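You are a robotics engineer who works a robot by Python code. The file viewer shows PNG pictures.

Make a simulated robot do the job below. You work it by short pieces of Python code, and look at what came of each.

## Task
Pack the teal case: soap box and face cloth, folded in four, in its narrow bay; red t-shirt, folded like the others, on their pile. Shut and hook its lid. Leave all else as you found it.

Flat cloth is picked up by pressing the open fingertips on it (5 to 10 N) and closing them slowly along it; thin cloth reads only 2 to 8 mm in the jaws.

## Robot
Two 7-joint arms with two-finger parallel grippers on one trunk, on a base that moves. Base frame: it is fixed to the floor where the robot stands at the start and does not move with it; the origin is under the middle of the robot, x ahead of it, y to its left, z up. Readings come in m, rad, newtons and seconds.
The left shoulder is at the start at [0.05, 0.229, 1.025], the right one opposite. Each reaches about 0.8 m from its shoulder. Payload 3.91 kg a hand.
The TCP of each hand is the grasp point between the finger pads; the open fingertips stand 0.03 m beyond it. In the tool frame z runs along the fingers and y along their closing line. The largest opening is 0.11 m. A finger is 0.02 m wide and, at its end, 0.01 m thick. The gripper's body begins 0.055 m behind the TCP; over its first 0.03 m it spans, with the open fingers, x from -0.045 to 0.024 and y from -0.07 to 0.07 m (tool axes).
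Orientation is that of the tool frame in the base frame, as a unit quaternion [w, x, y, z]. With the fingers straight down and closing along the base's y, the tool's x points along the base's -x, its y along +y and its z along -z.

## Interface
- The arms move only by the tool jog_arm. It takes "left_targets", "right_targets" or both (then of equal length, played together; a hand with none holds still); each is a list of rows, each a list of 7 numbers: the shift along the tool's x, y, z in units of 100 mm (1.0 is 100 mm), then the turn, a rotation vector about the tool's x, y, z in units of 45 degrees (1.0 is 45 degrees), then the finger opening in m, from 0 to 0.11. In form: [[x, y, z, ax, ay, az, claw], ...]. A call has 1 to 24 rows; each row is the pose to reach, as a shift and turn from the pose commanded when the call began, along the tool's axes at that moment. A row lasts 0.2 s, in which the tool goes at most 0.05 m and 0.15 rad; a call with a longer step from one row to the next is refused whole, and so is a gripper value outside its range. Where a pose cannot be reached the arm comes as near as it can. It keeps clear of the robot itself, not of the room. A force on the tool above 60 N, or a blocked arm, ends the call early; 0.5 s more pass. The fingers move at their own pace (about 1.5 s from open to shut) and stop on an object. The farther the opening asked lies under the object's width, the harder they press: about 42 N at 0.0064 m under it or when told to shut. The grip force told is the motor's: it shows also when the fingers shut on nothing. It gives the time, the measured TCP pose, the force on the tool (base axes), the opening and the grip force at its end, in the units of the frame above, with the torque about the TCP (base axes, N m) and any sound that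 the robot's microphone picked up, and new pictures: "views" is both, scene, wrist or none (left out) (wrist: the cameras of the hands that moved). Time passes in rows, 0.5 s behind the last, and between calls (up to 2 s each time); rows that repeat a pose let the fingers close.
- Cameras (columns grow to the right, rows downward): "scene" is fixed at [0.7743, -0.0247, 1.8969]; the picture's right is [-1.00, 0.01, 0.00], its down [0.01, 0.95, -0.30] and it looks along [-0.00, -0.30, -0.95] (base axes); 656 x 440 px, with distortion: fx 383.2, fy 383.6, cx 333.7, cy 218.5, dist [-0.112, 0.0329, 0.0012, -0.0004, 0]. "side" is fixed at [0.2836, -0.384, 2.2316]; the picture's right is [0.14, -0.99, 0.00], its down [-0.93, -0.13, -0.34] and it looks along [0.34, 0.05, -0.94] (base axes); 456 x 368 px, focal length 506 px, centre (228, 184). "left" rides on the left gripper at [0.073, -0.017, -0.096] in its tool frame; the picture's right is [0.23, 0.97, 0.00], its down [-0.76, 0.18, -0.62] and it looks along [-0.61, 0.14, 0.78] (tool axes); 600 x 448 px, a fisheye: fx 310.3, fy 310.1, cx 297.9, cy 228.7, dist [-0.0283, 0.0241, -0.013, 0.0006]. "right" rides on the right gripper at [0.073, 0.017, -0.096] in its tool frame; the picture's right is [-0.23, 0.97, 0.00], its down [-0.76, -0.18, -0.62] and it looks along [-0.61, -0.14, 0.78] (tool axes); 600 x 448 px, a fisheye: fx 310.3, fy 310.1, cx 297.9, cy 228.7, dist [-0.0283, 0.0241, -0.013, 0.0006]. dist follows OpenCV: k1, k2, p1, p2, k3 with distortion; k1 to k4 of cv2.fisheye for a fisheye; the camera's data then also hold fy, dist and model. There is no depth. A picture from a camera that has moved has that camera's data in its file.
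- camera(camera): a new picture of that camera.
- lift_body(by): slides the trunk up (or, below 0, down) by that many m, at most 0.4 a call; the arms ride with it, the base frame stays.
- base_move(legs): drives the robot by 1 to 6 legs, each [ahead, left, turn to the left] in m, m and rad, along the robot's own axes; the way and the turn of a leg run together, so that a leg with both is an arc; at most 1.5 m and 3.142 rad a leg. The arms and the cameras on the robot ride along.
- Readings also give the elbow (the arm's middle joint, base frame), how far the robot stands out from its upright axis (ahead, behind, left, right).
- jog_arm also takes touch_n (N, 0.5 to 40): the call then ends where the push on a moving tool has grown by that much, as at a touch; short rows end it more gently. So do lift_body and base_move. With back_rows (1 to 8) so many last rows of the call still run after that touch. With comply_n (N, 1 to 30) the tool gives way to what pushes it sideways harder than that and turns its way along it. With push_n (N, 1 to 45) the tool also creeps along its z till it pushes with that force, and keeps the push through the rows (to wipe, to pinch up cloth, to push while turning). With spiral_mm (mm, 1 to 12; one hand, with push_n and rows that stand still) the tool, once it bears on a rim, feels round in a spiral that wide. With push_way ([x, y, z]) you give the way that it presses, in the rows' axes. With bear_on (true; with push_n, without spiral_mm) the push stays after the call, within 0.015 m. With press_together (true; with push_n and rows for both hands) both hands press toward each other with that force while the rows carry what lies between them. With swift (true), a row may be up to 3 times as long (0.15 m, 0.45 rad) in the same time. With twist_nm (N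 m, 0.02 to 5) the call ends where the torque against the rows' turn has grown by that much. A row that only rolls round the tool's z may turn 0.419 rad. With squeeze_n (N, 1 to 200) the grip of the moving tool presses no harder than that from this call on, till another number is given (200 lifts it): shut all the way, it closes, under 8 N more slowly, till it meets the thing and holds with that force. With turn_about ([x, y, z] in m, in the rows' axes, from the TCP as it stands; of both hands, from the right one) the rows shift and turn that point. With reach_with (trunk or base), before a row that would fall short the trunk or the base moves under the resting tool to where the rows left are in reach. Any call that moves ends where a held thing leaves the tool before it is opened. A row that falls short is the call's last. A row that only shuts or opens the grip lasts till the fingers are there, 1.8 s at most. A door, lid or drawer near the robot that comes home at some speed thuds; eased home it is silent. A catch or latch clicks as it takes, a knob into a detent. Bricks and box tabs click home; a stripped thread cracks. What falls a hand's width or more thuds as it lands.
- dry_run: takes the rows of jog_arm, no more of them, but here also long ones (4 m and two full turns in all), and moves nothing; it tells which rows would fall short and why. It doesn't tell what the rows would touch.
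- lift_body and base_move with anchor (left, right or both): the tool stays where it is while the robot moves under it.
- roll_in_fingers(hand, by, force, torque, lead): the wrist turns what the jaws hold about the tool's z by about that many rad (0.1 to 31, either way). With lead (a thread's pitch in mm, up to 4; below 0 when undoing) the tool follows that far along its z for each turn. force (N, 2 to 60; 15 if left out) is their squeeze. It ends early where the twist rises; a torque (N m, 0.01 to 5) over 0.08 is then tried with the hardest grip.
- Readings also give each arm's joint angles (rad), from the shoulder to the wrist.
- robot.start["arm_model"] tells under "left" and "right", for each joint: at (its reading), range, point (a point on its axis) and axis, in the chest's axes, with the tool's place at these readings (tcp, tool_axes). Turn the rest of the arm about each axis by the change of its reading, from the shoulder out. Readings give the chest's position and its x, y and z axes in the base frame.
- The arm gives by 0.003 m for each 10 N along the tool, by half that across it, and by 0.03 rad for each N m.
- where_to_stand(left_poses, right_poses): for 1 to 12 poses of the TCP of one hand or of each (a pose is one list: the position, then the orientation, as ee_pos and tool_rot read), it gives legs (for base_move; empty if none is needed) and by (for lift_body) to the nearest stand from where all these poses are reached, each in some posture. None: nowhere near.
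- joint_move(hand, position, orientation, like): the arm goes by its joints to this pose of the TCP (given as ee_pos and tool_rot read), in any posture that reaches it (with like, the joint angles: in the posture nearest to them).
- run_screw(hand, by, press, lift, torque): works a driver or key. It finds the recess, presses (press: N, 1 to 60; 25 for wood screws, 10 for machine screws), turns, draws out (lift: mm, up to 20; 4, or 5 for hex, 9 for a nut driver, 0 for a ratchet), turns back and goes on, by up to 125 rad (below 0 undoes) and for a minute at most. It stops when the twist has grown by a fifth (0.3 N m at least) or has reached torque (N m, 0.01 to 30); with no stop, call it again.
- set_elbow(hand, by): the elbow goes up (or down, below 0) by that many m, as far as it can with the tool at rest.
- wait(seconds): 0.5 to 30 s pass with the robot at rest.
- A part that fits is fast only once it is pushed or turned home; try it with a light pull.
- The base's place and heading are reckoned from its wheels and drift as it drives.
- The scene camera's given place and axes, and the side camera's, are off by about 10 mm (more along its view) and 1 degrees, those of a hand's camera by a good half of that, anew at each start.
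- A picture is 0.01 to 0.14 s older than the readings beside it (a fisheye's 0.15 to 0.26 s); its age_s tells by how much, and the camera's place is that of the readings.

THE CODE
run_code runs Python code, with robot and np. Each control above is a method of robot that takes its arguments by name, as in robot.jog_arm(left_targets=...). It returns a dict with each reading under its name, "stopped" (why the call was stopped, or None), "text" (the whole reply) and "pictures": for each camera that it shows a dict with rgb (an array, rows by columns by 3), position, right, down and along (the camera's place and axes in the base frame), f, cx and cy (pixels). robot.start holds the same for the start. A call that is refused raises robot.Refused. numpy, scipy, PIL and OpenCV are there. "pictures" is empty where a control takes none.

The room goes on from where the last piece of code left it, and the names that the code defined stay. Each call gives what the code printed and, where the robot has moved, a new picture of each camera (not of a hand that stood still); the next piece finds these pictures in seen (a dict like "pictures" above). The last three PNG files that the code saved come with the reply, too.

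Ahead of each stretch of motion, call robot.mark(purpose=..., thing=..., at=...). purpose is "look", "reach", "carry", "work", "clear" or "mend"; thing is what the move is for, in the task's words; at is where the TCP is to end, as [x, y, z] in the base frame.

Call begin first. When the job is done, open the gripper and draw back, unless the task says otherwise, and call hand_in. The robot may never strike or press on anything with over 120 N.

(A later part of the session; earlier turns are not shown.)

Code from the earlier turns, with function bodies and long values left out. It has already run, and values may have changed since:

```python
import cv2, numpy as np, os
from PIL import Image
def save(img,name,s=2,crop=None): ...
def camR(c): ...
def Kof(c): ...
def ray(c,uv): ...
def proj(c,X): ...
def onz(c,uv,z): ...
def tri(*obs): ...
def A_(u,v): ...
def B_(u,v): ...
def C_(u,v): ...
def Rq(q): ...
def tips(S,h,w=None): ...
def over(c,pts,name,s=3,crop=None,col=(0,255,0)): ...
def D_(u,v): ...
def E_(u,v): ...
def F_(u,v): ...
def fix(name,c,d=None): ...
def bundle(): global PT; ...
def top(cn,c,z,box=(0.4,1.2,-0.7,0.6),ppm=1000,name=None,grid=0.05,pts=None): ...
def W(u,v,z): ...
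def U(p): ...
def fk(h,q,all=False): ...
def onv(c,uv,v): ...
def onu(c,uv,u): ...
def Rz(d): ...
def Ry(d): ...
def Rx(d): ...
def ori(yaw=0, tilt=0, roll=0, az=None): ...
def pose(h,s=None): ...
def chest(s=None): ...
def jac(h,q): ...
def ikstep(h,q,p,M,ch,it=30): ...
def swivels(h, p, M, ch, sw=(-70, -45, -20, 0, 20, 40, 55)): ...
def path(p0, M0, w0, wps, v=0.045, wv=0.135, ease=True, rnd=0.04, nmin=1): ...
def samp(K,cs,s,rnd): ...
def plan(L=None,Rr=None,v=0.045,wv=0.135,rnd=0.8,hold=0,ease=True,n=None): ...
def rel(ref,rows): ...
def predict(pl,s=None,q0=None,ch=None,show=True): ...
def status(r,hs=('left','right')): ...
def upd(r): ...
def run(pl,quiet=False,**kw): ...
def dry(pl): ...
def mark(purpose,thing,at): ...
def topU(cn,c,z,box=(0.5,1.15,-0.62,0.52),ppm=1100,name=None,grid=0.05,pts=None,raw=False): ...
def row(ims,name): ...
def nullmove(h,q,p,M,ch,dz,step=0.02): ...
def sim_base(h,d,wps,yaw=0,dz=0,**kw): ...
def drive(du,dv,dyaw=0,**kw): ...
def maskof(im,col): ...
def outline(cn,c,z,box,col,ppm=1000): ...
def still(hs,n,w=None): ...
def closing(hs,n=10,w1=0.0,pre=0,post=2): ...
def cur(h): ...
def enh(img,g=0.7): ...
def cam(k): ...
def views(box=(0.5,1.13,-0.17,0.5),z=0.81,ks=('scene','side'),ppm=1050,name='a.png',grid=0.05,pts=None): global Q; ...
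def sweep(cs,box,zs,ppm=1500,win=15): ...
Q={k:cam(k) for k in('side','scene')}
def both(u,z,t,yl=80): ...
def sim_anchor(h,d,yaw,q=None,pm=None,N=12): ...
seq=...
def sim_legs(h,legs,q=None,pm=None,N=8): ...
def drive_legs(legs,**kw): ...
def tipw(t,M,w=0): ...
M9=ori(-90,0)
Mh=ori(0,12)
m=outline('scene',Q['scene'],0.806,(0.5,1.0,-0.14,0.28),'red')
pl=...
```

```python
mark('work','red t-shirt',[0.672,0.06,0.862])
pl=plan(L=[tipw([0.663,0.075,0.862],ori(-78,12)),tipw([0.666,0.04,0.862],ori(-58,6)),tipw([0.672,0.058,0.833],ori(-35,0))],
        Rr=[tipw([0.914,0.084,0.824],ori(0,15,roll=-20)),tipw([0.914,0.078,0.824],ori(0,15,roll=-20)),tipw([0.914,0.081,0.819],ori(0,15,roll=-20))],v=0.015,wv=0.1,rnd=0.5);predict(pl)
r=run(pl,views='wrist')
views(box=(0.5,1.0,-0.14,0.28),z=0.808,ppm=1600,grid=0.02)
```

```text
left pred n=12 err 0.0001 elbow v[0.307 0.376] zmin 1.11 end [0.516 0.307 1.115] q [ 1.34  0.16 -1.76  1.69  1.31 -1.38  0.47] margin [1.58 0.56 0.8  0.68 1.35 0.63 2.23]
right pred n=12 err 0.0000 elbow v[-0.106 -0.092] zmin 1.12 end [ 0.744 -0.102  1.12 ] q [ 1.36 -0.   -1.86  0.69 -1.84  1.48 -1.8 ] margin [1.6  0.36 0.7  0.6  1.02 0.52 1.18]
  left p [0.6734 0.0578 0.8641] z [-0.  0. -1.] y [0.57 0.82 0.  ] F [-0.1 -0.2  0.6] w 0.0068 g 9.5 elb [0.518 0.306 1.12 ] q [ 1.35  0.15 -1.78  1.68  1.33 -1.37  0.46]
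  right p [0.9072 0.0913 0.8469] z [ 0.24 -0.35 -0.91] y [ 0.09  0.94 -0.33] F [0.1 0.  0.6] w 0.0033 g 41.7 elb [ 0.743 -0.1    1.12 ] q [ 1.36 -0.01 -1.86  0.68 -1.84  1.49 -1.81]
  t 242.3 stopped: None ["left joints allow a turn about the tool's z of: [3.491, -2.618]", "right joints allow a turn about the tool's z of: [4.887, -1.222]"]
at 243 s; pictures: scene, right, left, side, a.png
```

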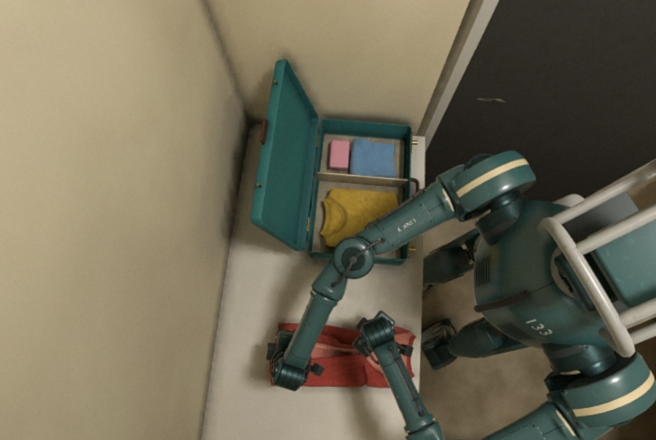

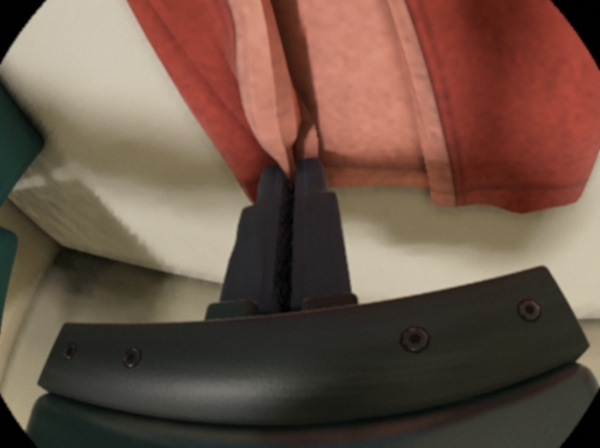

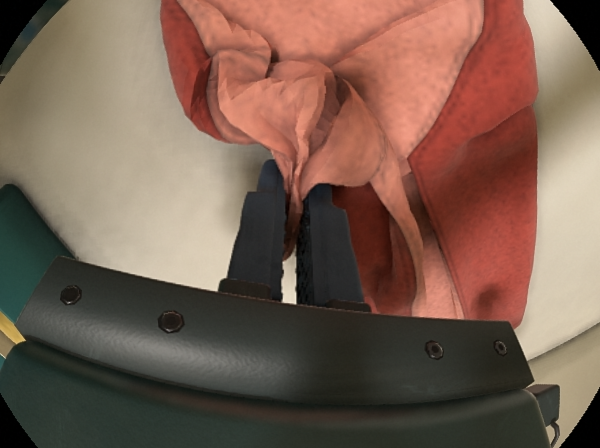

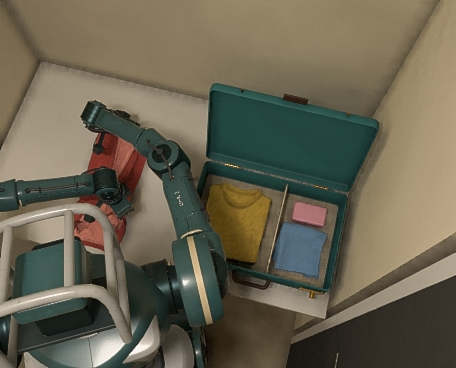

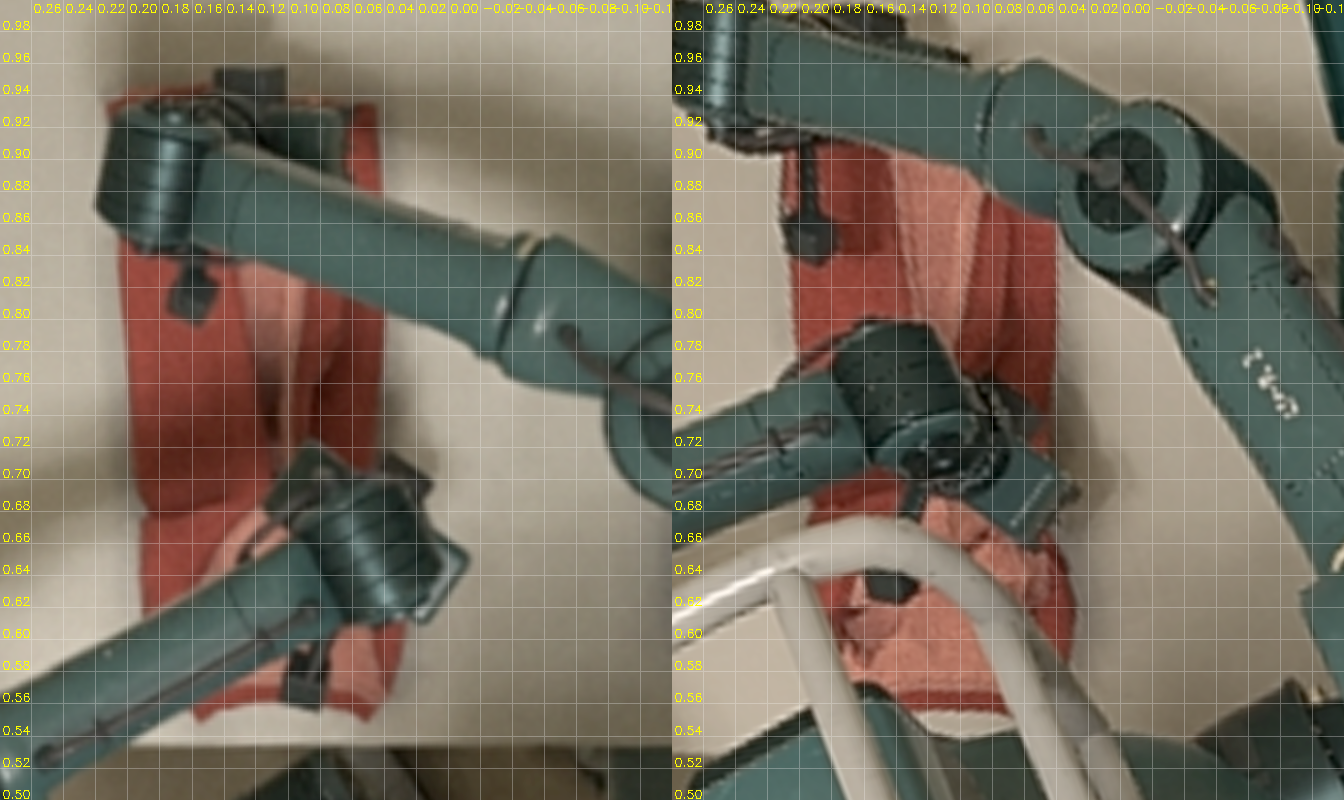

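```python
pL,ML,_=cur('left');pR,MR,_=cur('right')
mark('clear','red t-shirt',[0.66,0.12,0.98])
r=run(plan(L=[(pL+[0,0.004,0.002],ML,0.04)],Rr=[(pR+[0,0.005,0.002],MR,0.032)],n=3,ease=False),quiet=True)
pl=plan(L=[(pL+[0,0.008,0.05],ML,0.045),([0.655,0.17,0.99],ori(-10,0),0.04)],Rr=[(pR+[0,0.018,0.05],MR,0.036),([0.87,0.03,0.98],ori(0,5),0.036)],v=0.035);predict(pl)
r=run(pl,views='wrist')
views(box=(0.5,1.0,-0.1,0.32),ks=('left','scene'),z=0.81,ppm=1600,grid=0.02)
save(enh(Q['left']['rgb']),'b.png',3,(60,0,500,300))
```

```text
left pred n=7 err 0.0001 elbow v[0.313 0.389] zmin 1.13 end [0.449 0.389 1.187] q [ 1.56  0.51 -1.59  1.89  1.55 -1.55  0.71] margin [1.41 0.58 0.81 0.62 1.31 0.46 2.3 ]
right pred n=7 err 0.0001 elbow v[-0.265 -0.095] zmin 1.13 end [ 0.8   -0.265  1.19 ] q [ 1.57  0.57 -1.64  1.52 -1.65  1.49 -1.68] margin [1.4  0.38 0.71 0.64 1.03 0.45 1.19]
  left p [0.6572 0.1699 0.9918] z [-0.    0.01 -1.  ] y [0.17 0.98 0.01] F [ 0.1 -0.5 -0.3] w 0.0403 g 0.1 elb [0.452 0.386 1.188] q [ 1.56  0.5  -1.59  1.88  1.56 -1.56  0.7 ]
  right p [0.8709 0.031  0.9814] z [ 0.08 -0.01 -1.  ] y [ 0.    1.   -0.01] F [0.3 0.  0.6] w 0.0356 g 0.0 elb [ 0.8   -0.263  1.191] q [ 1.57  0.56 -1.64  1.51 -1.65  1.5  -1.68]
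  t 246.2 stopped: None ["left joints allow a turn about the tool's z of: [3.665, -2.269]", "right joints allow a turn about the tool's z of: [4.712, -1.222]"]
at 246 s; pictures: scene, right, left, side, a.png, b.png
```

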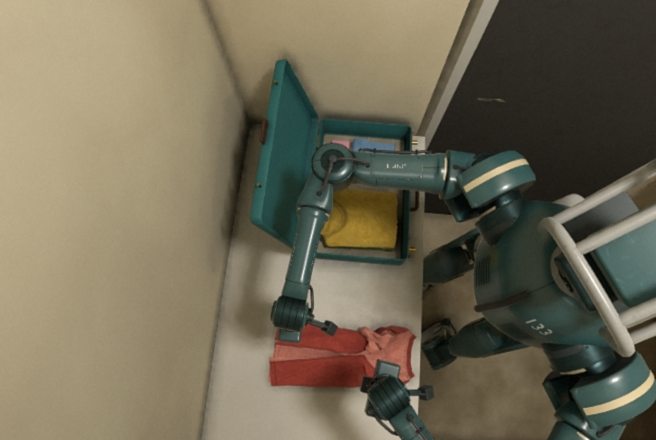

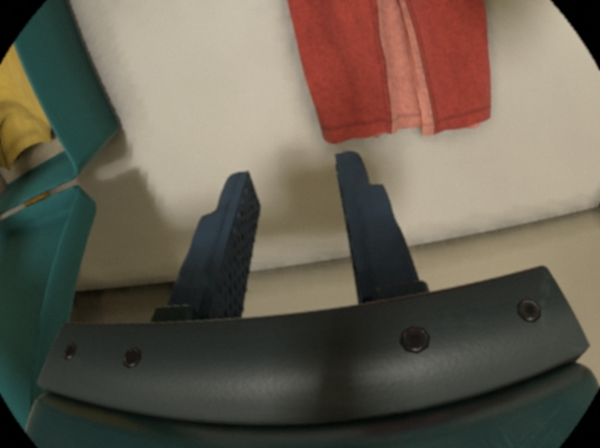

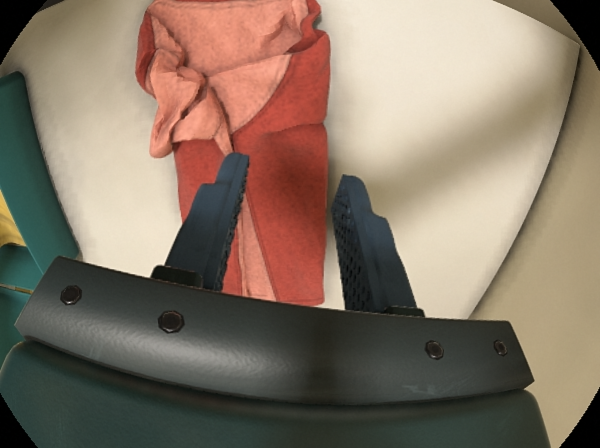

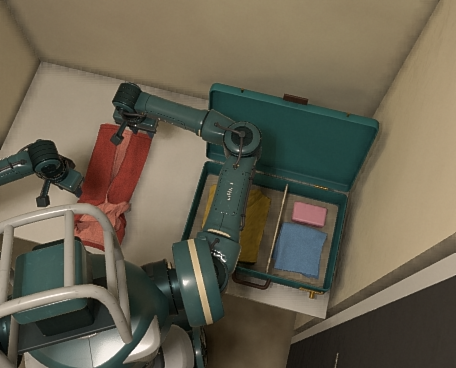

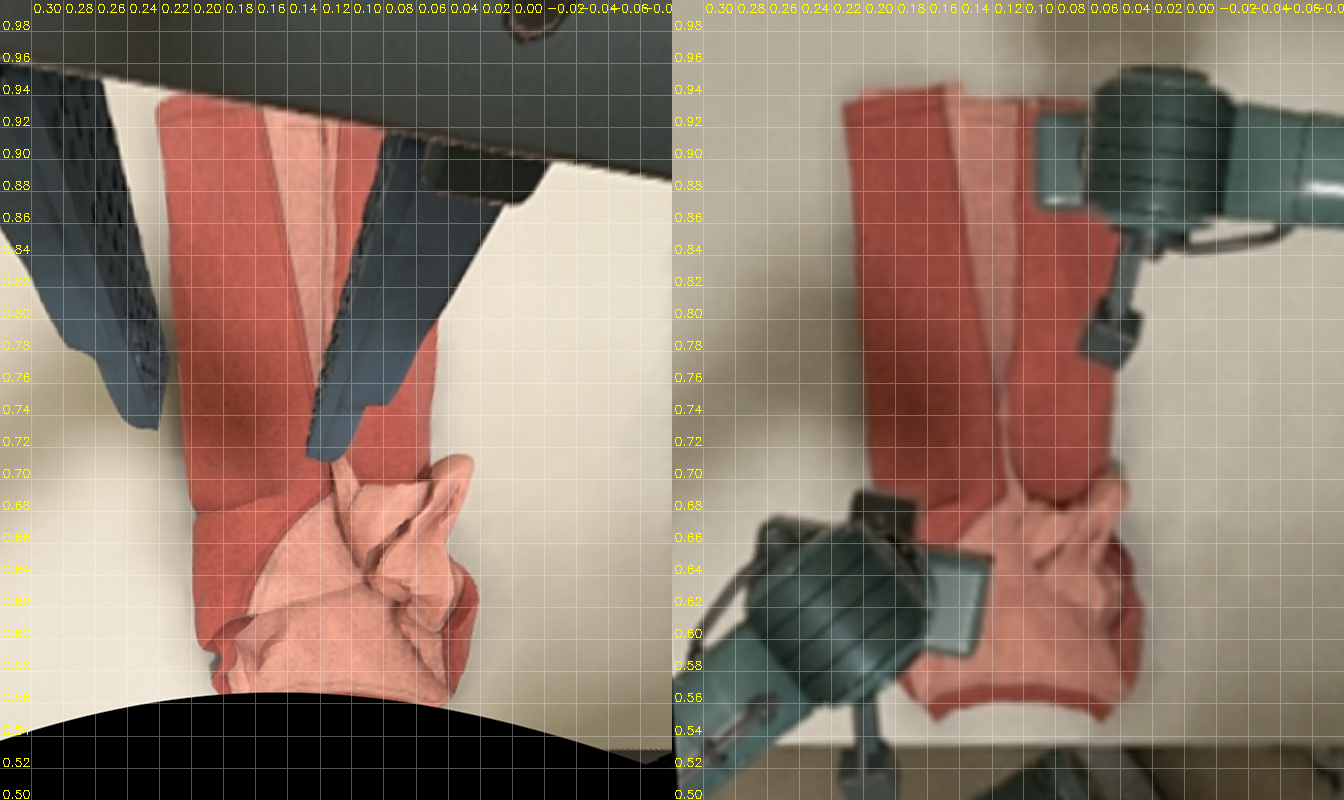

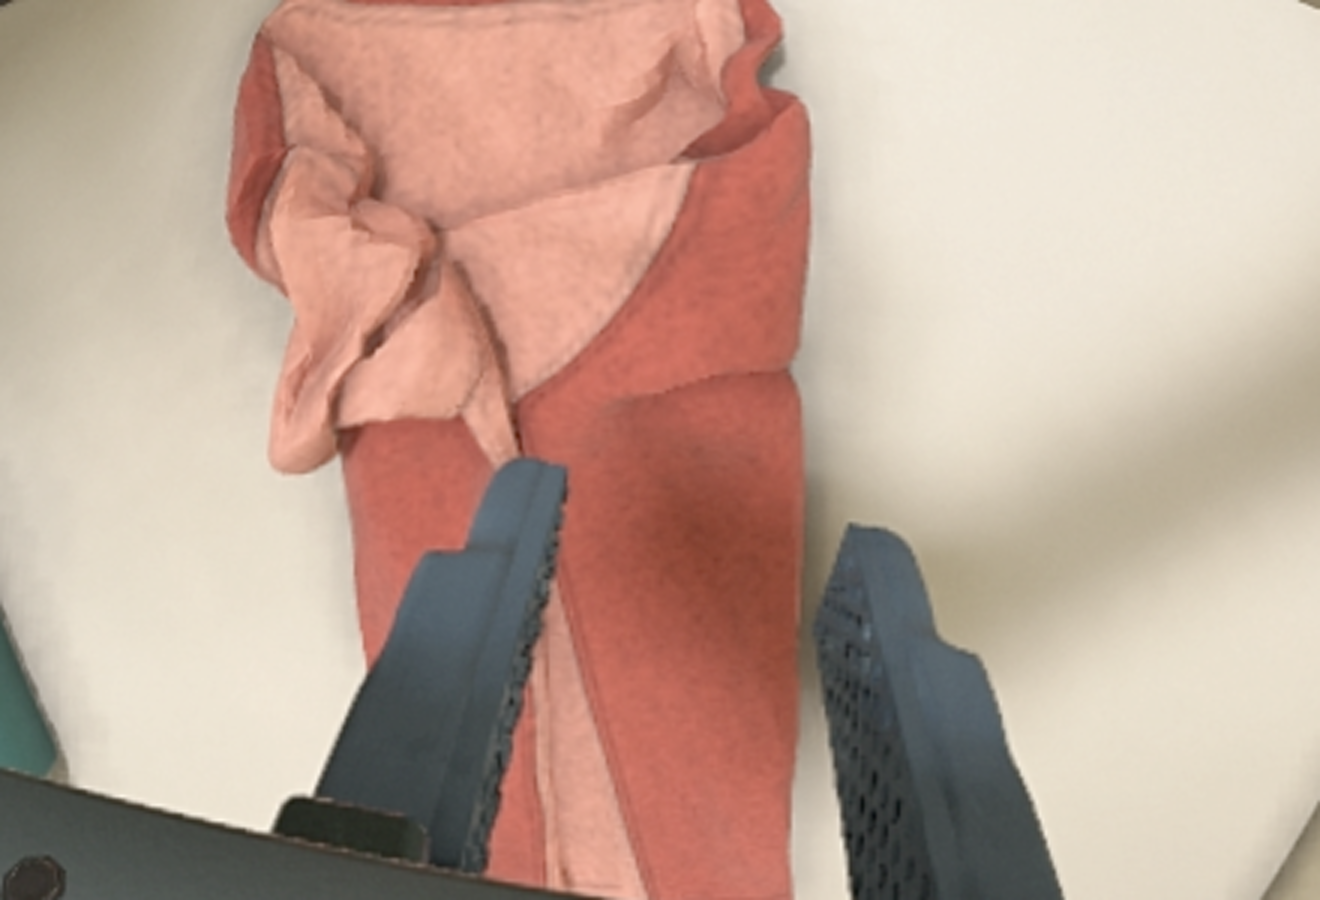

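```python
def ori2(yaw,fwd=0,lat=0): return Ry(-fwd)@Rx(lat)@ori(yaw)    # fwd: fingers point ahead; lat: fingers point left
MLh=ori2(-90,3,-14);MRh=ori2(-90,3,20)
preL=(np.array([0.78,0.22,0.99]),ori2(-55,0,-8));preR=(np.array([0.895,0.03,0.96]),ori2(-80,3,15))
q1=predict(plan(L=[(*preL,0.04)],Rr=[(*preR,0.04)]))
hl=[0.925,0.19,0.803];hr=[0.925,0.064,0.803]
for legs in([(0.03,0.03,-17)],[(0.03,0.04,-20)]):
    qL,c=sim_legs('left',legs,q1['left'],preL);qR,c=sim_legs('right',legs,q1['right'],preR)
    a=tipw([0.85,0.19,0.895],ori2(-90,5,-14));b=tipw([0.85,0.064,0.895],ori2(-90,5,20))
    seq('left',qL,(*preL,0),[tipw(hl,MLh)],c);seq('right',qR,(*preR,0),[tipw(hr,MRh)],c)
    qL=seq('left',qL,(*preL,0),[tipw(hl,MLh),a],c);qR=seq('right',qR,(*preR,0),[tipw(hr,MRh),b],c)
    d=np.array([-0.15,-0.012,0]);c2=(c[0]+d,c[1])
    seq('left',qL,(a[0]+d,a[1],0),[tipw([0.612,0.172,0.84],ori2(-90,22,-14))],c2);seq('right',qR,(b[0]+d,b[1],0),[tipw([0.612,0.046,0.84],ori2(-90,22,20))],c2)
```

```text
left pred n=12 err 0.0002 elbow v[0.346 0.388] zmin 1.18 end [0.496 0.346 1.177] q [ 1.52  0.3  -1.53  1.21  1.64 -1.52 -0.56] margin [1.41 0.71 0.98 0.64 1.22 0.46 2.35]
right pred n=12 err 0.0001 elbow v[-0.306 -0.266] zmin 1.16 end [ 0.796 -0.306  1.161] q [ 1.45  0.7  -1.54  1.53 -1.65  1.25 -0.42] margin [1.4  0.97 0.93 0.99 1.21 0.52 1.38]
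left anchor err 0.0000 elbow v[0.360 0.431] [0.543 0.431 1.177] [ 1.5   0.82 -1.52  1.76  1.63 -1.48 -0.24]
right anchor err 0.0000 elbow v[-0.305 -0.296] [ 0.769 -0.296  1.157] [ 1.45  0.35 -1.55  1.38 -1.64  1.27 -0.52]
left pred n=7 err 0.0001 elbow v[0.308 0.422] zmin 1.10 end [0.631 0.308 1.096] q [ 1.25  0.31 -1.53  0.79  1.62 -1.2  -1.36] margin [1.5  0.71 1.01 0.76 1.24 0.57 1.64]
right pred n=5 err 0.0000 elbow v[-0.290 -0.253] zmin 1.09 end [ 0.753 -0.253  1.086] q [ 1.22  0.2  -1.57  1.01 -1.68  1.01 -0.59] margin [1.56 0.6  0.99 0.97 1.18 0.79 2.41]
left pred n=10 err 0.0000 elbow v[0.333 0.421] zmin 1.10 end [0.576 0.399 1.14 ] q [ 1.37  0.66 -1.53  1.48  1.57 -1.26 -1.  ] margin [1.51 0.8  1.01 0.85 1.26 0.58 1.75]
right pred n=8 err 0.0000 elbow v[-0.303 -0.265] zmin 1.10 end [ 0.765 -0.303  1.132] q [ 1.37  0.37 -1.59  1.56 -1.79  1.12 -0.17] margin [1.57 0.64 0.97 0.96 1.08 0.8  2.45]
left pred n=5 err 0.0000 elbow v[0.402 0.440] zmin 1.12 end [0.337 0.44  1.117] q [ 1.18  0.98 -1.63  2.03  1.02 -0.9  -0.64] margin [1.63 1.14 0.93 0.48 1.37 0.82 2.07]
right pred n=5 err 0.0000 elbow v[-0.322 -0.314] zmin 1.10 end [ 0.606 -0.314  1.097] q [ 1.26  0.36 -1.8   1.95 -2.47  1.18  0.39] margin [1.61 0.76 0.76 0.56 0.4  0.83 2.62]
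left anchor err 0.0000 elbow v[0.362 0.443] [0.552 0.443 1.178] [ 1.5   0.89 -1.52  1.82  1.63 -1.48 -0.19]
right anchor err 0.0000 elbow v[-0.304 -0.291] [ 0.758 -0.291  1.157] [ 1.45  0.3  -1.55  1.34 -1.63  1.27 -0.56]
left pred n=7 err 0.0001 elbow v[0.330 0.434] zmin 1.10 end [0.637 0.33  1.097] q [ 1.24  0.4  -1.54  0.91  1.61 -1.18 -1.28] margin [1.51 0.8  1.01 0.78 1.25 0.58 1.72]
right pred n=5 err 0.0000 elbow v[-0.285 -0.245] zmin 1.08 end [ 0.741 -0.245  1.085] q [ 1.22  0.14 -1.57  0.95 -1.66  1.02 -0.65] margin [1.56 0.54 0.99 0.92 1.19 0.79 2.35]
left pred n=10 err 0.0000 elbow v[0.351 0.433] zmin 1.11 end [0.585 0.412 1.142] q [ 1.36  0.73 -1.53  1.55  1.56 -1.25 -0.94] margin [1.51 0.88 1.01 0.79 1.27 0.59 1.81]
right pred n=8 err 0.0000 elbow v[-0.300 -0.258] zmin 1.09 end [ 0.753 -0.3    1.132] q [ 1.37  0.32 -1.59  1.52 -1.77  1.12 -0.21] margin [1.57 0.58 0.97 0.99 1.09 0.8  2.4 ]
left pred n=5 err 0.0000 elbow v[0.414 0.450] zmin 1.12 end [0.35 0.45 1.12] q [ 1.17  1.03 -1.64  2.08  0.98 -0.9  -0.57] margin [1.63 1.2  0.92 0.43 1.38 0.84 2.12]
right pred n=5 err 0.0000 elbow v[-0.322 -0.317] zmin 1.10 end [ 0.593 -0.317  1.097] q [ 1.27  0.33 -1.8   1.94 -2.45  1.16  0.35] margin [1.6  0.73 0.76 0.57 0.41 0.85 2.66]
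at 246 s; pictures: none, as the robot has not moved
```

```python
MLh=ori2(-90,3,-10);MRh=ori2(-90,3,22)
preL=(np.array([0.80,0.21,0.99]),ori2(-60,0,-6))
pl1=plan(L=[(*preL,0.04)],Rr=[(*preR,0.04)]);q1=predict(pl1)
legs=[(0.028,-0.012,-18)]
qL,c=sim_legs('left',legs,q1['left'],preL);qR,c=sim_legs('right',legs,q1['right'],preR)
a=tipw([0.85,0.19,0.895],ori2(-90,5,-10));b=tipw([0.85,0.064,0.895],ori2(-90,5,22))
seq('left',qL,(*preL,0),[tipw(hl,MLh)],c);seq('right',qR,(*preR,0),[tipw(hr,MRh)],c)
qL=seq('left',qL,(*preL,0),[tipw(hl,MLh),a],c);qR=seq('right',qR,(*preR,0),[tipw(hr,MRh),b],c)
d=np.array([-0.15,-0.014,0]);c2=(c[0]+d,c[1])
seq('left',qL,(a[0]+d,a[1],0),[tipw([0.612,0.172,0.84],ori2(-90,22,-10))],c2);seq('right',qR,(b[0]+d,b[1],0),[tipw([0.612,0.046,0.84],ori2(-90,22,22))],c2)
```

```text
left pred n=12 err 0.0001 elbow v[0.324 0.387] zmin 1.18 end [0.515 0.324 1.18 ] q [ 1.53  0.21 -1.54  1.1   1.62 -1.53 -0.66] margin [1.41 0.61 0.98 0.65 1.24 0.46 2.34]
right pred n=12 err 0.0001 elbow v[-0.306 -0.266] zmin 1.16 end [ 0.796 -0.306  1.161] q [ 1.45  0.7  -1.54  1.53 -1.65  1.25 -0.42] margin [1.4  0.97 0.93 0.99 1.21 0.52 1.38]
left anchor err 0.0000 elbow v[0.336 0.389] [0.545 0.389 1.18 ] [ 1.52  0.84 -1.53  1.66  1.62 -1.51 -0.43]
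right anchor err 0.0000 elbow v[-0.305 -0.294] [ 0.763 -0.294  1.157] [ 1.46  0.18 -1.55  1.21 -1.63  1.27 -0.54]
left pred n=7 err 0.0001 elbow v[0.278 0.380] zmin 1.10 end [0.629 0.278 1.101] q [ 1.26  0.37 -1.55  0.78  1.59 -1.22 -1.39] margin [1.49 0.77 1.   0.75 1.27 0.55 1.62]
right pred n=5 err 0.0000 elbow v[-0.289 -0.250] zmin 1.08 end [ 0.739 -0.25   1.083] q [ 1.21  0.03 -1.54  0.8  -1.65  0.99 -0.67] margin [1.56 0.43 1.   0.77 1.2  0.8  2.33]
left pred n=10 err 0.0001 elbow v[0.301 0.379] zmin 1.11 end [0.567 0.368 1.148] q [ 1.39  0.73 -1.55  1.47  1.55 -1.29 -1.04] margin [1.49 0.85 1.   0.91 1.27 0.56 1.72]
right pred n=8 err 0.0000 elbow v[-0.308 -0.265] zmin 1.09 end [ 0.76  -0.308  1.129] q [ 1.37  0.23 -1.59  1.42 -1.77  1.09 -0.19] margin [1.57 0.48 0.98 0.88 1.09 0.81 2.4 ]
left pred n=5 err 0.0000 elbow v[0.369 0.406] zmin 1.13 end [0.321 0.406 1.129] q [ 1.2   1.07 -1.64  2.02  1.03 -0.91 -0.7 ] margin [1.61 1.21 0.92 0.49 1.38 0.8  2.02]
right pred n=5 err 0.0000 elbow v[-0.330 -0.321] zmin 1.10 end [ 0.602 -0.321  1.099] q [ 1.28  0.22 -1.81  1.82 -2.44  1.12  0.39] margin [1.61 0.62 0.76 0.7  0.42 0.88 2.62]
at 246 s; pictures: none, as the robot has not moved
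```

```python
mark('reach','red t-shirt',[0.925,0.195,0.835])
r=run(pl1,quiet=True)
r=drive_legs(legs,anchor='both')
pl=plan(L=[tipw([0.922,0.195,0.86],MLh,0.04)],Rr=[tipw([0.922,0.055,0.86],MRh,0.04)],v=0.035);predict(pl);dry(pl)
r=run(pl,views='wrist')
row([enh(topU(k,r['pictures'][k],0.806,(0.82,1.0,0.0,0.26),2600,grid=0.02)) for k in('left','right')],'a.png')
```

```text
base [ 0.362 -0.1    1.191] head 11.1 None
left pred n=6 err 0.0000 elbow v[0.300 0.382] zmin 1.13 end [0.622 0.3   1.13 ] q [ 1.36  0.44 -1.55  0.92  1.61 -1.3  -1.31] margin [1.45 0.84 1.   0.89 1.25 0.52 1.69]
right pred n=6 err 0.0001 elbow v[-0.289 -0.279] zmin 1.11 end [ 0.753 -0.279  1.11 ] q [ 1.31  0.13 -1.54  1.   -1.64  1.07 -0.56] margin [1.52 0.54 1.01 0.97 1.22 0.75 2.45]
left dry: every row is in reach
right dry: every row is in reach
  left p [0.9207 0.1999 0.889 ] z [ 0.05 -0.18 -0.98] y [ 1.   -0.    0.05] F [-0.6 -0.3  0.4] w 0.0403 g 0.0 elb [0.622 0.299 1.126] q [ 1.34  0.44 -1.51  0.92  1.58 -1.32 -1.32]
  right p [0.9201 0.044  0.8872] z [ 0.05  0.37 -0.93] y [1.   0.   0.05] F [ 0.1 -0.3  0.5] w 0.0385 g 0.1 elb [ 0.753 -0.279  1.11 ] q [ 1.31  0.13 -1.54  1.   -1.64  1.07 -0.56]
  t 254.2 stopped: None ["left joints allow a turn about the tool's z of: [1.571, -4.189]", "right joints allow a turn about the tool's z of: [3.491, -2.443]"]
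at 254 s; pictures: scene, right, left, side, a.png
```

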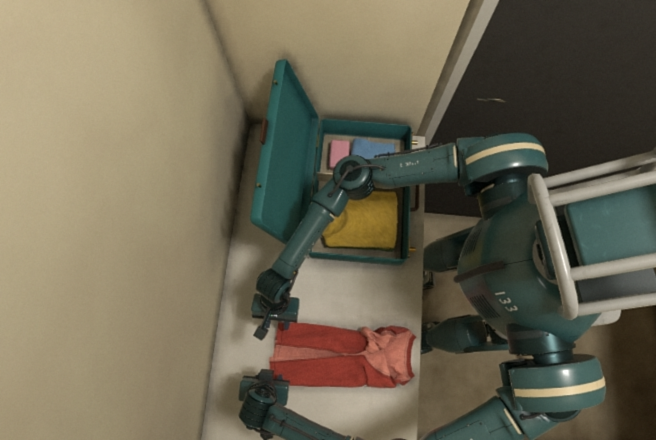

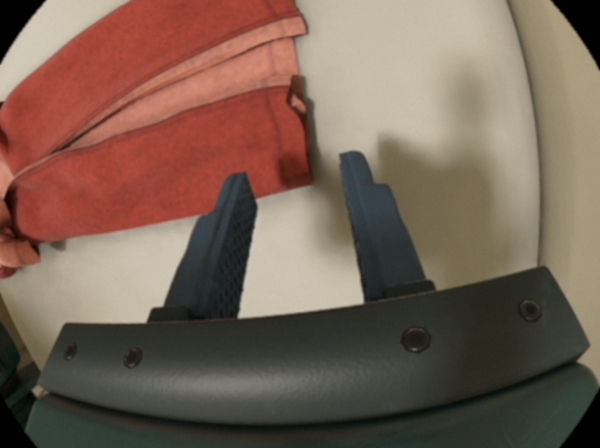

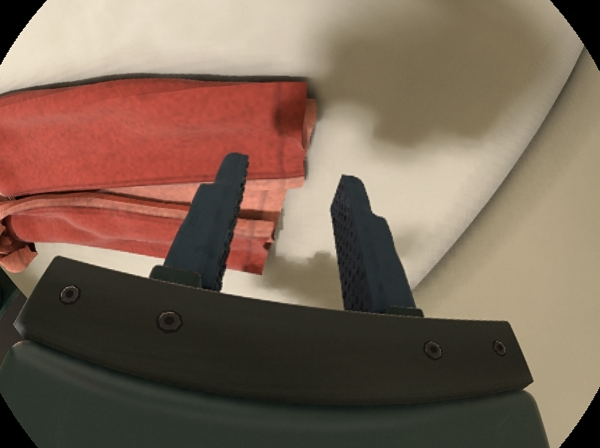

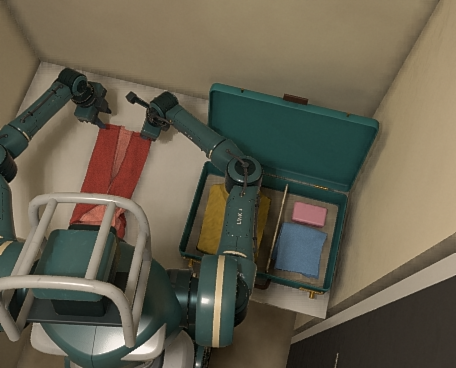

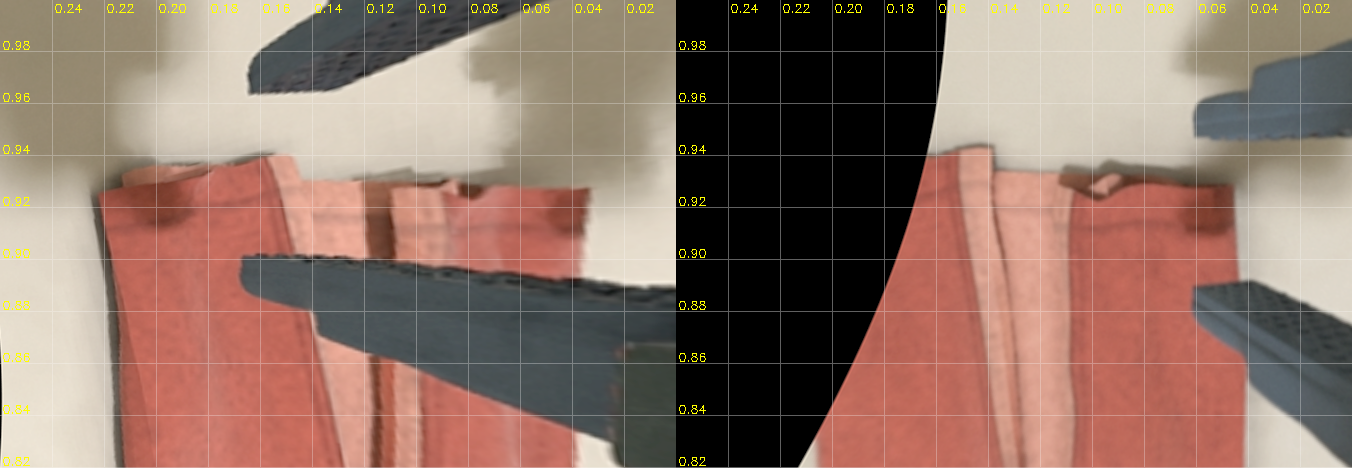

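```python
MLh=ori2(-90,-5,-10);MRh=ori2(-90,-5,22)
pl=plan(L=[tipw([0.921,0.191,0.814],MLh,0.042)],Rr=[tipw([0.919,0.072,0.814],MRh,0.042)],v=0.022);predict(pl);dry(pl)
r=run(pl,quiet=True)
r=run(still(('left','right'),6),push_n=5,views='wrist');i1=r['pictures']
r=run(closing(('left','right'),n=2,post=0),push_n=5,views='wrist');i2=r['pictures']
Image.fromarray(np.vstack([np.hstack([cv2.resize(enh(i[k]['rgb'][40:280,130:470]),None,fx=2,fy=2,interpolation=cv2.INTER_CUBIC) for k in('left','right')]) for i in(i1,i2)])).save('a.png')
```

```text
left pred n=4 err 0.0001 elbow v[0.233 0.292] zmin 1.11 end [0.649 0.233 1.106] q [ 1.29  0.2  -1.52  0.47  1.63 -1.4  -1.52] margin [1.64 0.6  1.05 0.43 1.23 0.61 1.48]
right pred n=4 err 0.0001 elbow v[-0.271 -0.219] zmin 1.09 end [ 0.732 -0.219  1.089] q [ 1.23 -0.07 -1.48  0.58 -1.51  1.13 -0.81] margin [1.68 0.33 1.04 0.54 1.24 0.88 2.19]
left dry: every row is in reach
right dry: every row is in reach
  left p [0.923  0.1946 0.8342] z [-0.09 -0.17 -0.98] y [ 1.   -0.   -0.09] F [ 0.  -0.2  1.6] w 0.0403 g 0.2 elb [0.65  0.226 1.101] q [ 1.27  0.18 -1.5   0.43  1.61 -1.39 -1.54]
  right p [0.9209 0.0651 0.8328] z [-0.08  0.37 -0.92] y [ 1.    0.   -0.09] F [ 0.4 -0.8  1.3] w 0.0416 g 0.1 elb [ 0.727 -0.207  1.086] q [ 1.22 -0.11 -1.48  0.5  -1.51  1.12 -0.85]
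  t 257.2 stopped: None ["left joints allow a turn about the tool's z of: [1.396, -4.538]", "right joints allow a turn about the tool's z of: [3.84, -2.094]"]
  left p [0.9222 0.1931 0.8348] z [-0.09 -0.17 -0.98] y [ 1.   -0.   -0.09] F [-0.4 -0.6  5.4] w 0.0042 g 15.4 elb [0.649 0.226 1.1  ] q [ 1.27  0.18 -1.49  0.44  1.61 -1.39 -1.54]
  right p [0.9208 0.0656 0.8337] z [-0.08  0.37 -0.92] y [ 1.    0.   -0.09] F [ 0.1 -0.3  5.4] w 0.004 g 42.2 elb [ 0.726 -0.205  1.087] q [ 1.22 -0.12 -1.47  0.49 -1.51  1.12 -0.86]
  t 262.9 stopped: None ["left joints allow a turn about the tool's z of: [1.396, -4.538]", "right joints allow a turn about the tool's z of: [3.84, -2.094]"]
at 263 s; pictures: scene, right, left, side, a.png
```

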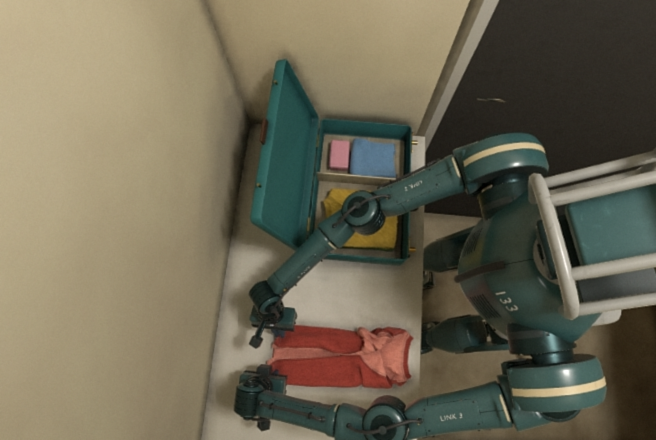

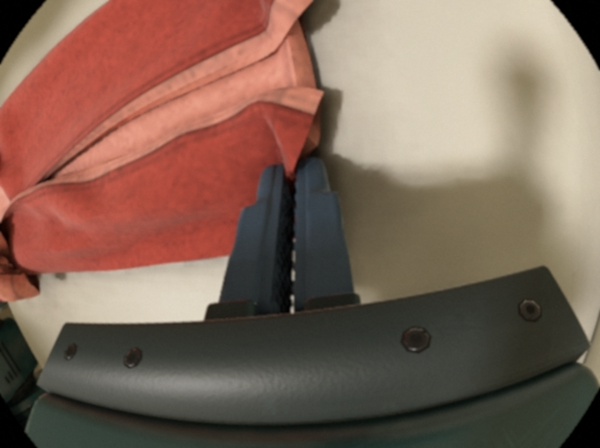

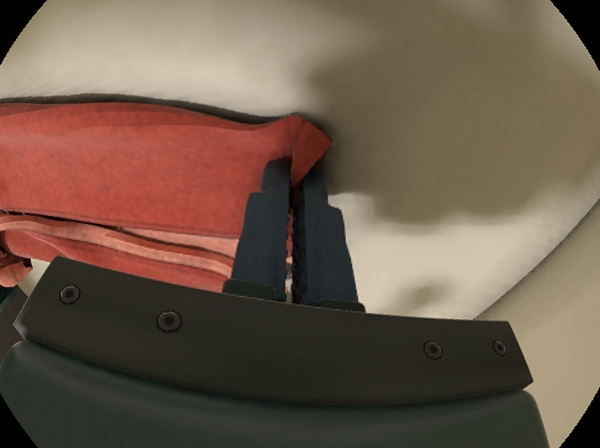

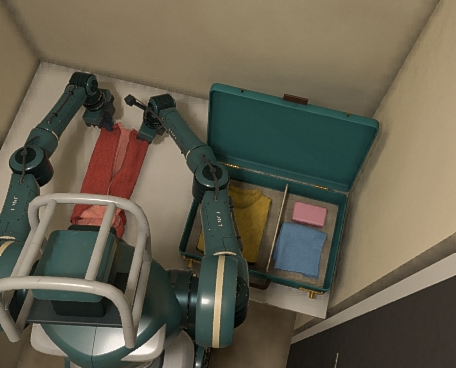

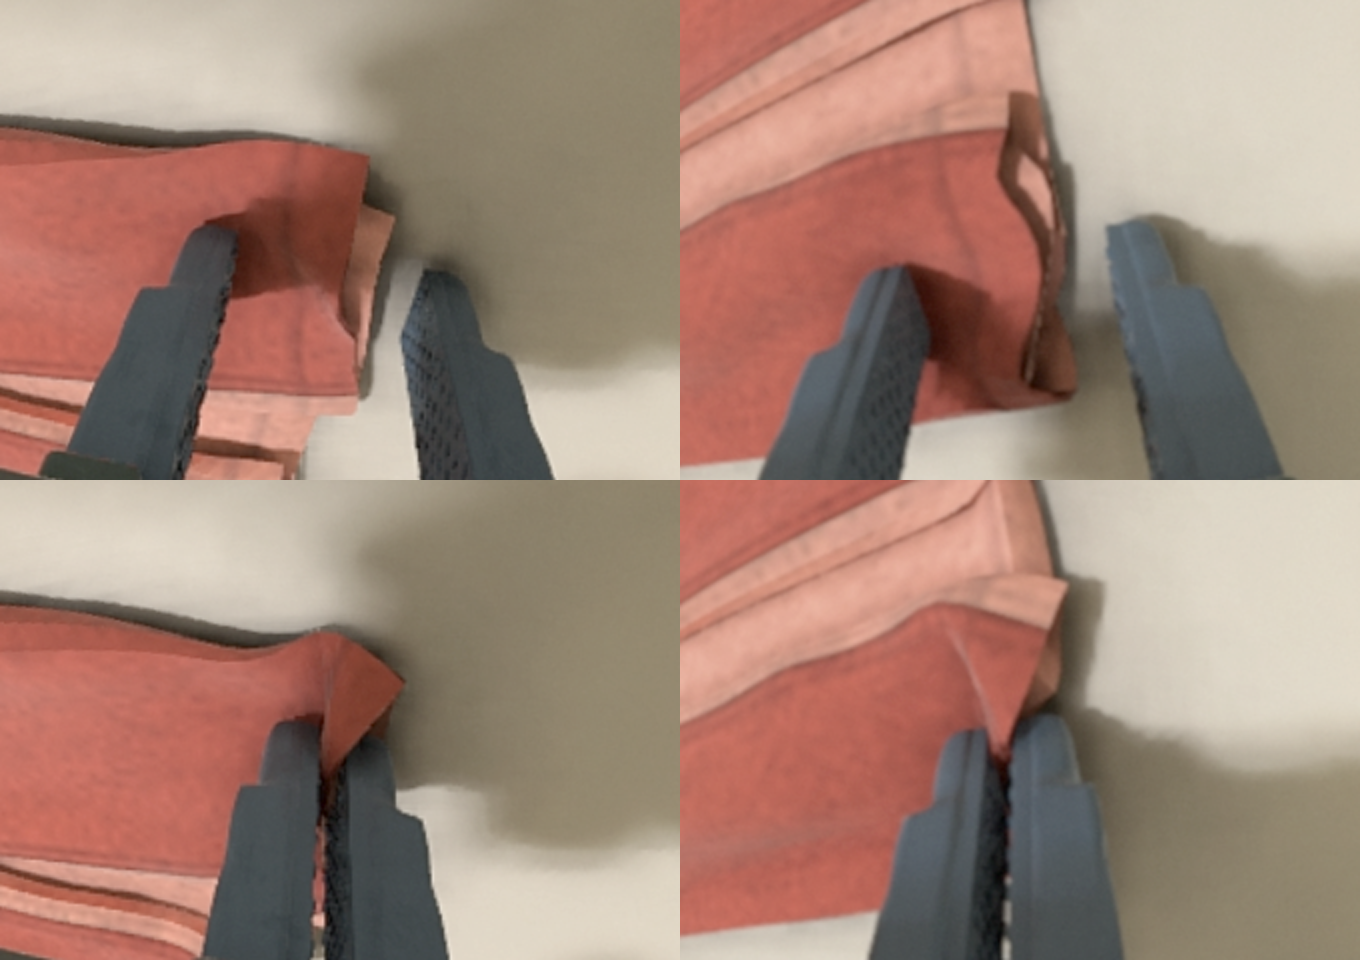

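```python
import inspect
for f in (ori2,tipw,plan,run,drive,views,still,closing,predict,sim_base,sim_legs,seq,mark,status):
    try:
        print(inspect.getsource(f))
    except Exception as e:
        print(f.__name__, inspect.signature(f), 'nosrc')
print(cur('left'),cur('right'))
print(chest())
views((0.5,1.1,-0.1,0.45),0.805,['scene','side'],1400,0.05)
```

```text
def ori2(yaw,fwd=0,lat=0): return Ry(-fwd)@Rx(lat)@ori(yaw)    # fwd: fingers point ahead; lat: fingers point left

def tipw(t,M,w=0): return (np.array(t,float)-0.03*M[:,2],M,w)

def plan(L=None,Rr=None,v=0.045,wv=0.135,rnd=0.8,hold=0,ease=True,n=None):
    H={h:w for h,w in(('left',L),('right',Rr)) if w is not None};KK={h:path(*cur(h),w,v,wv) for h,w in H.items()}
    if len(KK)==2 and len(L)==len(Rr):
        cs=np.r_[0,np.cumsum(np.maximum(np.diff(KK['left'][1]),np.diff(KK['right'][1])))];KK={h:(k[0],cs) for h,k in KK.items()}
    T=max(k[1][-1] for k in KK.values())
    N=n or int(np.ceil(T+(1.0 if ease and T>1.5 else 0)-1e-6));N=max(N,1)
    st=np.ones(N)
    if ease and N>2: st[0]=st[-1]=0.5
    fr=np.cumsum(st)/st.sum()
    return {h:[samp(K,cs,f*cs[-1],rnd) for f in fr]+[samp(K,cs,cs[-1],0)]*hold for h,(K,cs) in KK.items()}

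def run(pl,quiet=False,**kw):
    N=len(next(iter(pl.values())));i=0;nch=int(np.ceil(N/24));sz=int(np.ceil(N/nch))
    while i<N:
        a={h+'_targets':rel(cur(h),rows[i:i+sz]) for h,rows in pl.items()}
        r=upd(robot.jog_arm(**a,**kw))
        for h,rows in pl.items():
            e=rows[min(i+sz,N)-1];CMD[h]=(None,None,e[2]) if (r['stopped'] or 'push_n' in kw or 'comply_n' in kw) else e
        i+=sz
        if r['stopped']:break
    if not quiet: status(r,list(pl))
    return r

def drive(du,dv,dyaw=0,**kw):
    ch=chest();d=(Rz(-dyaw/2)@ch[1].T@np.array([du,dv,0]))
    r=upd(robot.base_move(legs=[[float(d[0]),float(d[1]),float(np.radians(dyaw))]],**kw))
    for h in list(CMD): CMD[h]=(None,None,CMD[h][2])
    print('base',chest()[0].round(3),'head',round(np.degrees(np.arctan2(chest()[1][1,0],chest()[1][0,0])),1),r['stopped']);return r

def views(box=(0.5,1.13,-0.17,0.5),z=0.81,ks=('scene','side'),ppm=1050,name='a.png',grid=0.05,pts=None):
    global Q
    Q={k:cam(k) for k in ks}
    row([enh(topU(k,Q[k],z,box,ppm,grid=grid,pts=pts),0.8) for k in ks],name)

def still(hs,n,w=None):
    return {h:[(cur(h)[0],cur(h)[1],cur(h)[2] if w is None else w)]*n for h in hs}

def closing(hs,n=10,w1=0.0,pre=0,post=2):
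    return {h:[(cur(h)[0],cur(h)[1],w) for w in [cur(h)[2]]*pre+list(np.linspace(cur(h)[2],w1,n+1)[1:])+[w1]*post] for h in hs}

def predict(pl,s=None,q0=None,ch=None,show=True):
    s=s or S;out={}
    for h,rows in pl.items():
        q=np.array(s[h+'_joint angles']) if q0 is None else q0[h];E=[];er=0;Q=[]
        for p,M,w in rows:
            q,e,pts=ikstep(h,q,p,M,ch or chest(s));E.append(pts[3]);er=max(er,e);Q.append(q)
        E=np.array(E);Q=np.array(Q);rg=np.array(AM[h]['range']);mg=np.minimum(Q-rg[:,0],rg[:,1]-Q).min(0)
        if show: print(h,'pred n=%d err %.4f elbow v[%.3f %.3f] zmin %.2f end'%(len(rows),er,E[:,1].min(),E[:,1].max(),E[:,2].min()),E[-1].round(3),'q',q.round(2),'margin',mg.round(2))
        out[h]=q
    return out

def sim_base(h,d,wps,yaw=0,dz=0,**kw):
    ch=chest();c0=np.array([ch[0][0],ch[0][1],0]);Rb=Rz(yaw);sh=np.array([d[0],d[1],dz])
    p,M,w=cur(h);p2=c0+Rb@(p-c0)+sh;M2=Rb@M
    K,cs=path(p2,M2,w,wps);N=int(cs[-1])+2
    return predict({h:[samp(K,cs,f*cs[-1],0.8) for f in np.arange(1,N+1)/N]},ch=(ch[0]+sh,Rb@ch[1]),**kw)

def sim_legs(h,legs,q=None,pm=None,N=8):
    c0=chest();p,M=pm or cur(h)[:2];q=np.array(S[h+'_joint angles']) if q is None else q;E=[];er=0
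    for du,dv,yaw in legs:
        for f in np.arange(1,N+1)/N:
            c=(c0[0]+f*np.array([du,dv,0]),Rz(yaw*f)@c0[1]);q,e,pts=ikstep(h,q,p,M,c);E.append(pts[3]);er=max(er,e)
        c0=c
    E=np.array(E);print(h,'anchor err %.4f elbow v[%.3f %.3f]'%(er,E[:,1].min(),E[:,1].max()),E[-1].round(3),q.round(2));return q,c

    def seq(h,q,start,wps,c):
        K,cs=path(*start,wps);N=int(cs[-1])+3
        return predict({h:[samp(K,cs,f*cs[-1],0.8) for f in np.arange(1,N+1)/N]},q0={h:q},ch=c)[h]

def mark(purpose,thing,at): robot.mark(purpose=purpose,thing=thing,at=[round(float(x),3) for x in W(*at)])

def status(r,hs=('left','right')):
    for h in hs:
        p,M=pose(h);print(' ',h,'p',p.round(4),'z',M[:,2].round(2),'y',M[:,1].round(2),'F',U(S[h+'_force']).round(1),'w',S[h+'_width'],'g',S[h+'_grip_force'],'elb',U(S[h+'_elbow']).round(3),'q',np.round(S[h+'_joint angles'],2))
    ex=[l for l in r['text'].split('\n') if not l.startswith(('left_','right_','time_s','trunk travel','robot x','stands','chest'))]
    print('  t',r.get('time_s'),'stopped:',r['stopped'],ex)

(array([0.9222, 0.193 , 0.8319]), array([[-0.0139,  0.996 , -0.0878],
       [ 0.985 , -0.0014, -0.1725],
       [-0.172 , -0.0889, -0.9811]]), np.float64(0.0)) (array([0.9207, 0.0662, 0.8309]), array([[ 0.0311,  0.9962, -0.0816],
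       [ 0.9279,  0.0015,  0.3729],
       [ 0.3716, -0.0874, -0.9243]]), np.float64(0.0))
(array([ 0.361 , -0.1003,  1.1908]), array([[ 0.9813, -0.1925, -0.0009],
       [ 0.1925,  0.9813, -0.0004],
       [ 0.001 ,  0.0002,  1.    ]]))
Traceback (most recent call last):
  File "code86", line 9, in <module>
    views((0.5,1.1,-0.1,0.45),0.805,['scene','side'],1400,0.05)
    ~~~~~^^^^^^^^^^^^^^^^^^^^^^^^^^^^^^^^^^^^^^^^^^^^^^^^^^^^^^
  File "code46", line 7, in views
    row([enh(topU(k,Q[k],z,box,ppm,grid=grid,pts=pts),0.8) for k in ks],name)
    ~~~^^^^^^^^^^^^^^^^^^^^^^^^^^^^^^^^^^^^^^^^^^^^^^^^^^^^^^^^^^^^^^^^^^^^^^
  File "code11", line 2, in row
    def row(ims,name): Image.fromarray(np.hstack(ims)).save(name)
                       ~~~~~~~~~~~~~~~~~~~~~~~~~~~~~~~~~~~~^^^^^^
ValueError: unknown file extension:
at 263 s; pictures: none, as the robot has not moved
```

```python
views((0.5,1.1,-0.1,0.45),0.805,ppm=1200)
save(Q['scene']['rgb'],'b.png',2)
L_=cam('left');R_=cam('right')
row([enh(L_['rgb'],0.8),enh(R_['rgb'],0.8)],'c.png')
```

```text
at 263 s; pictures: a.png, b.png, c.png
```

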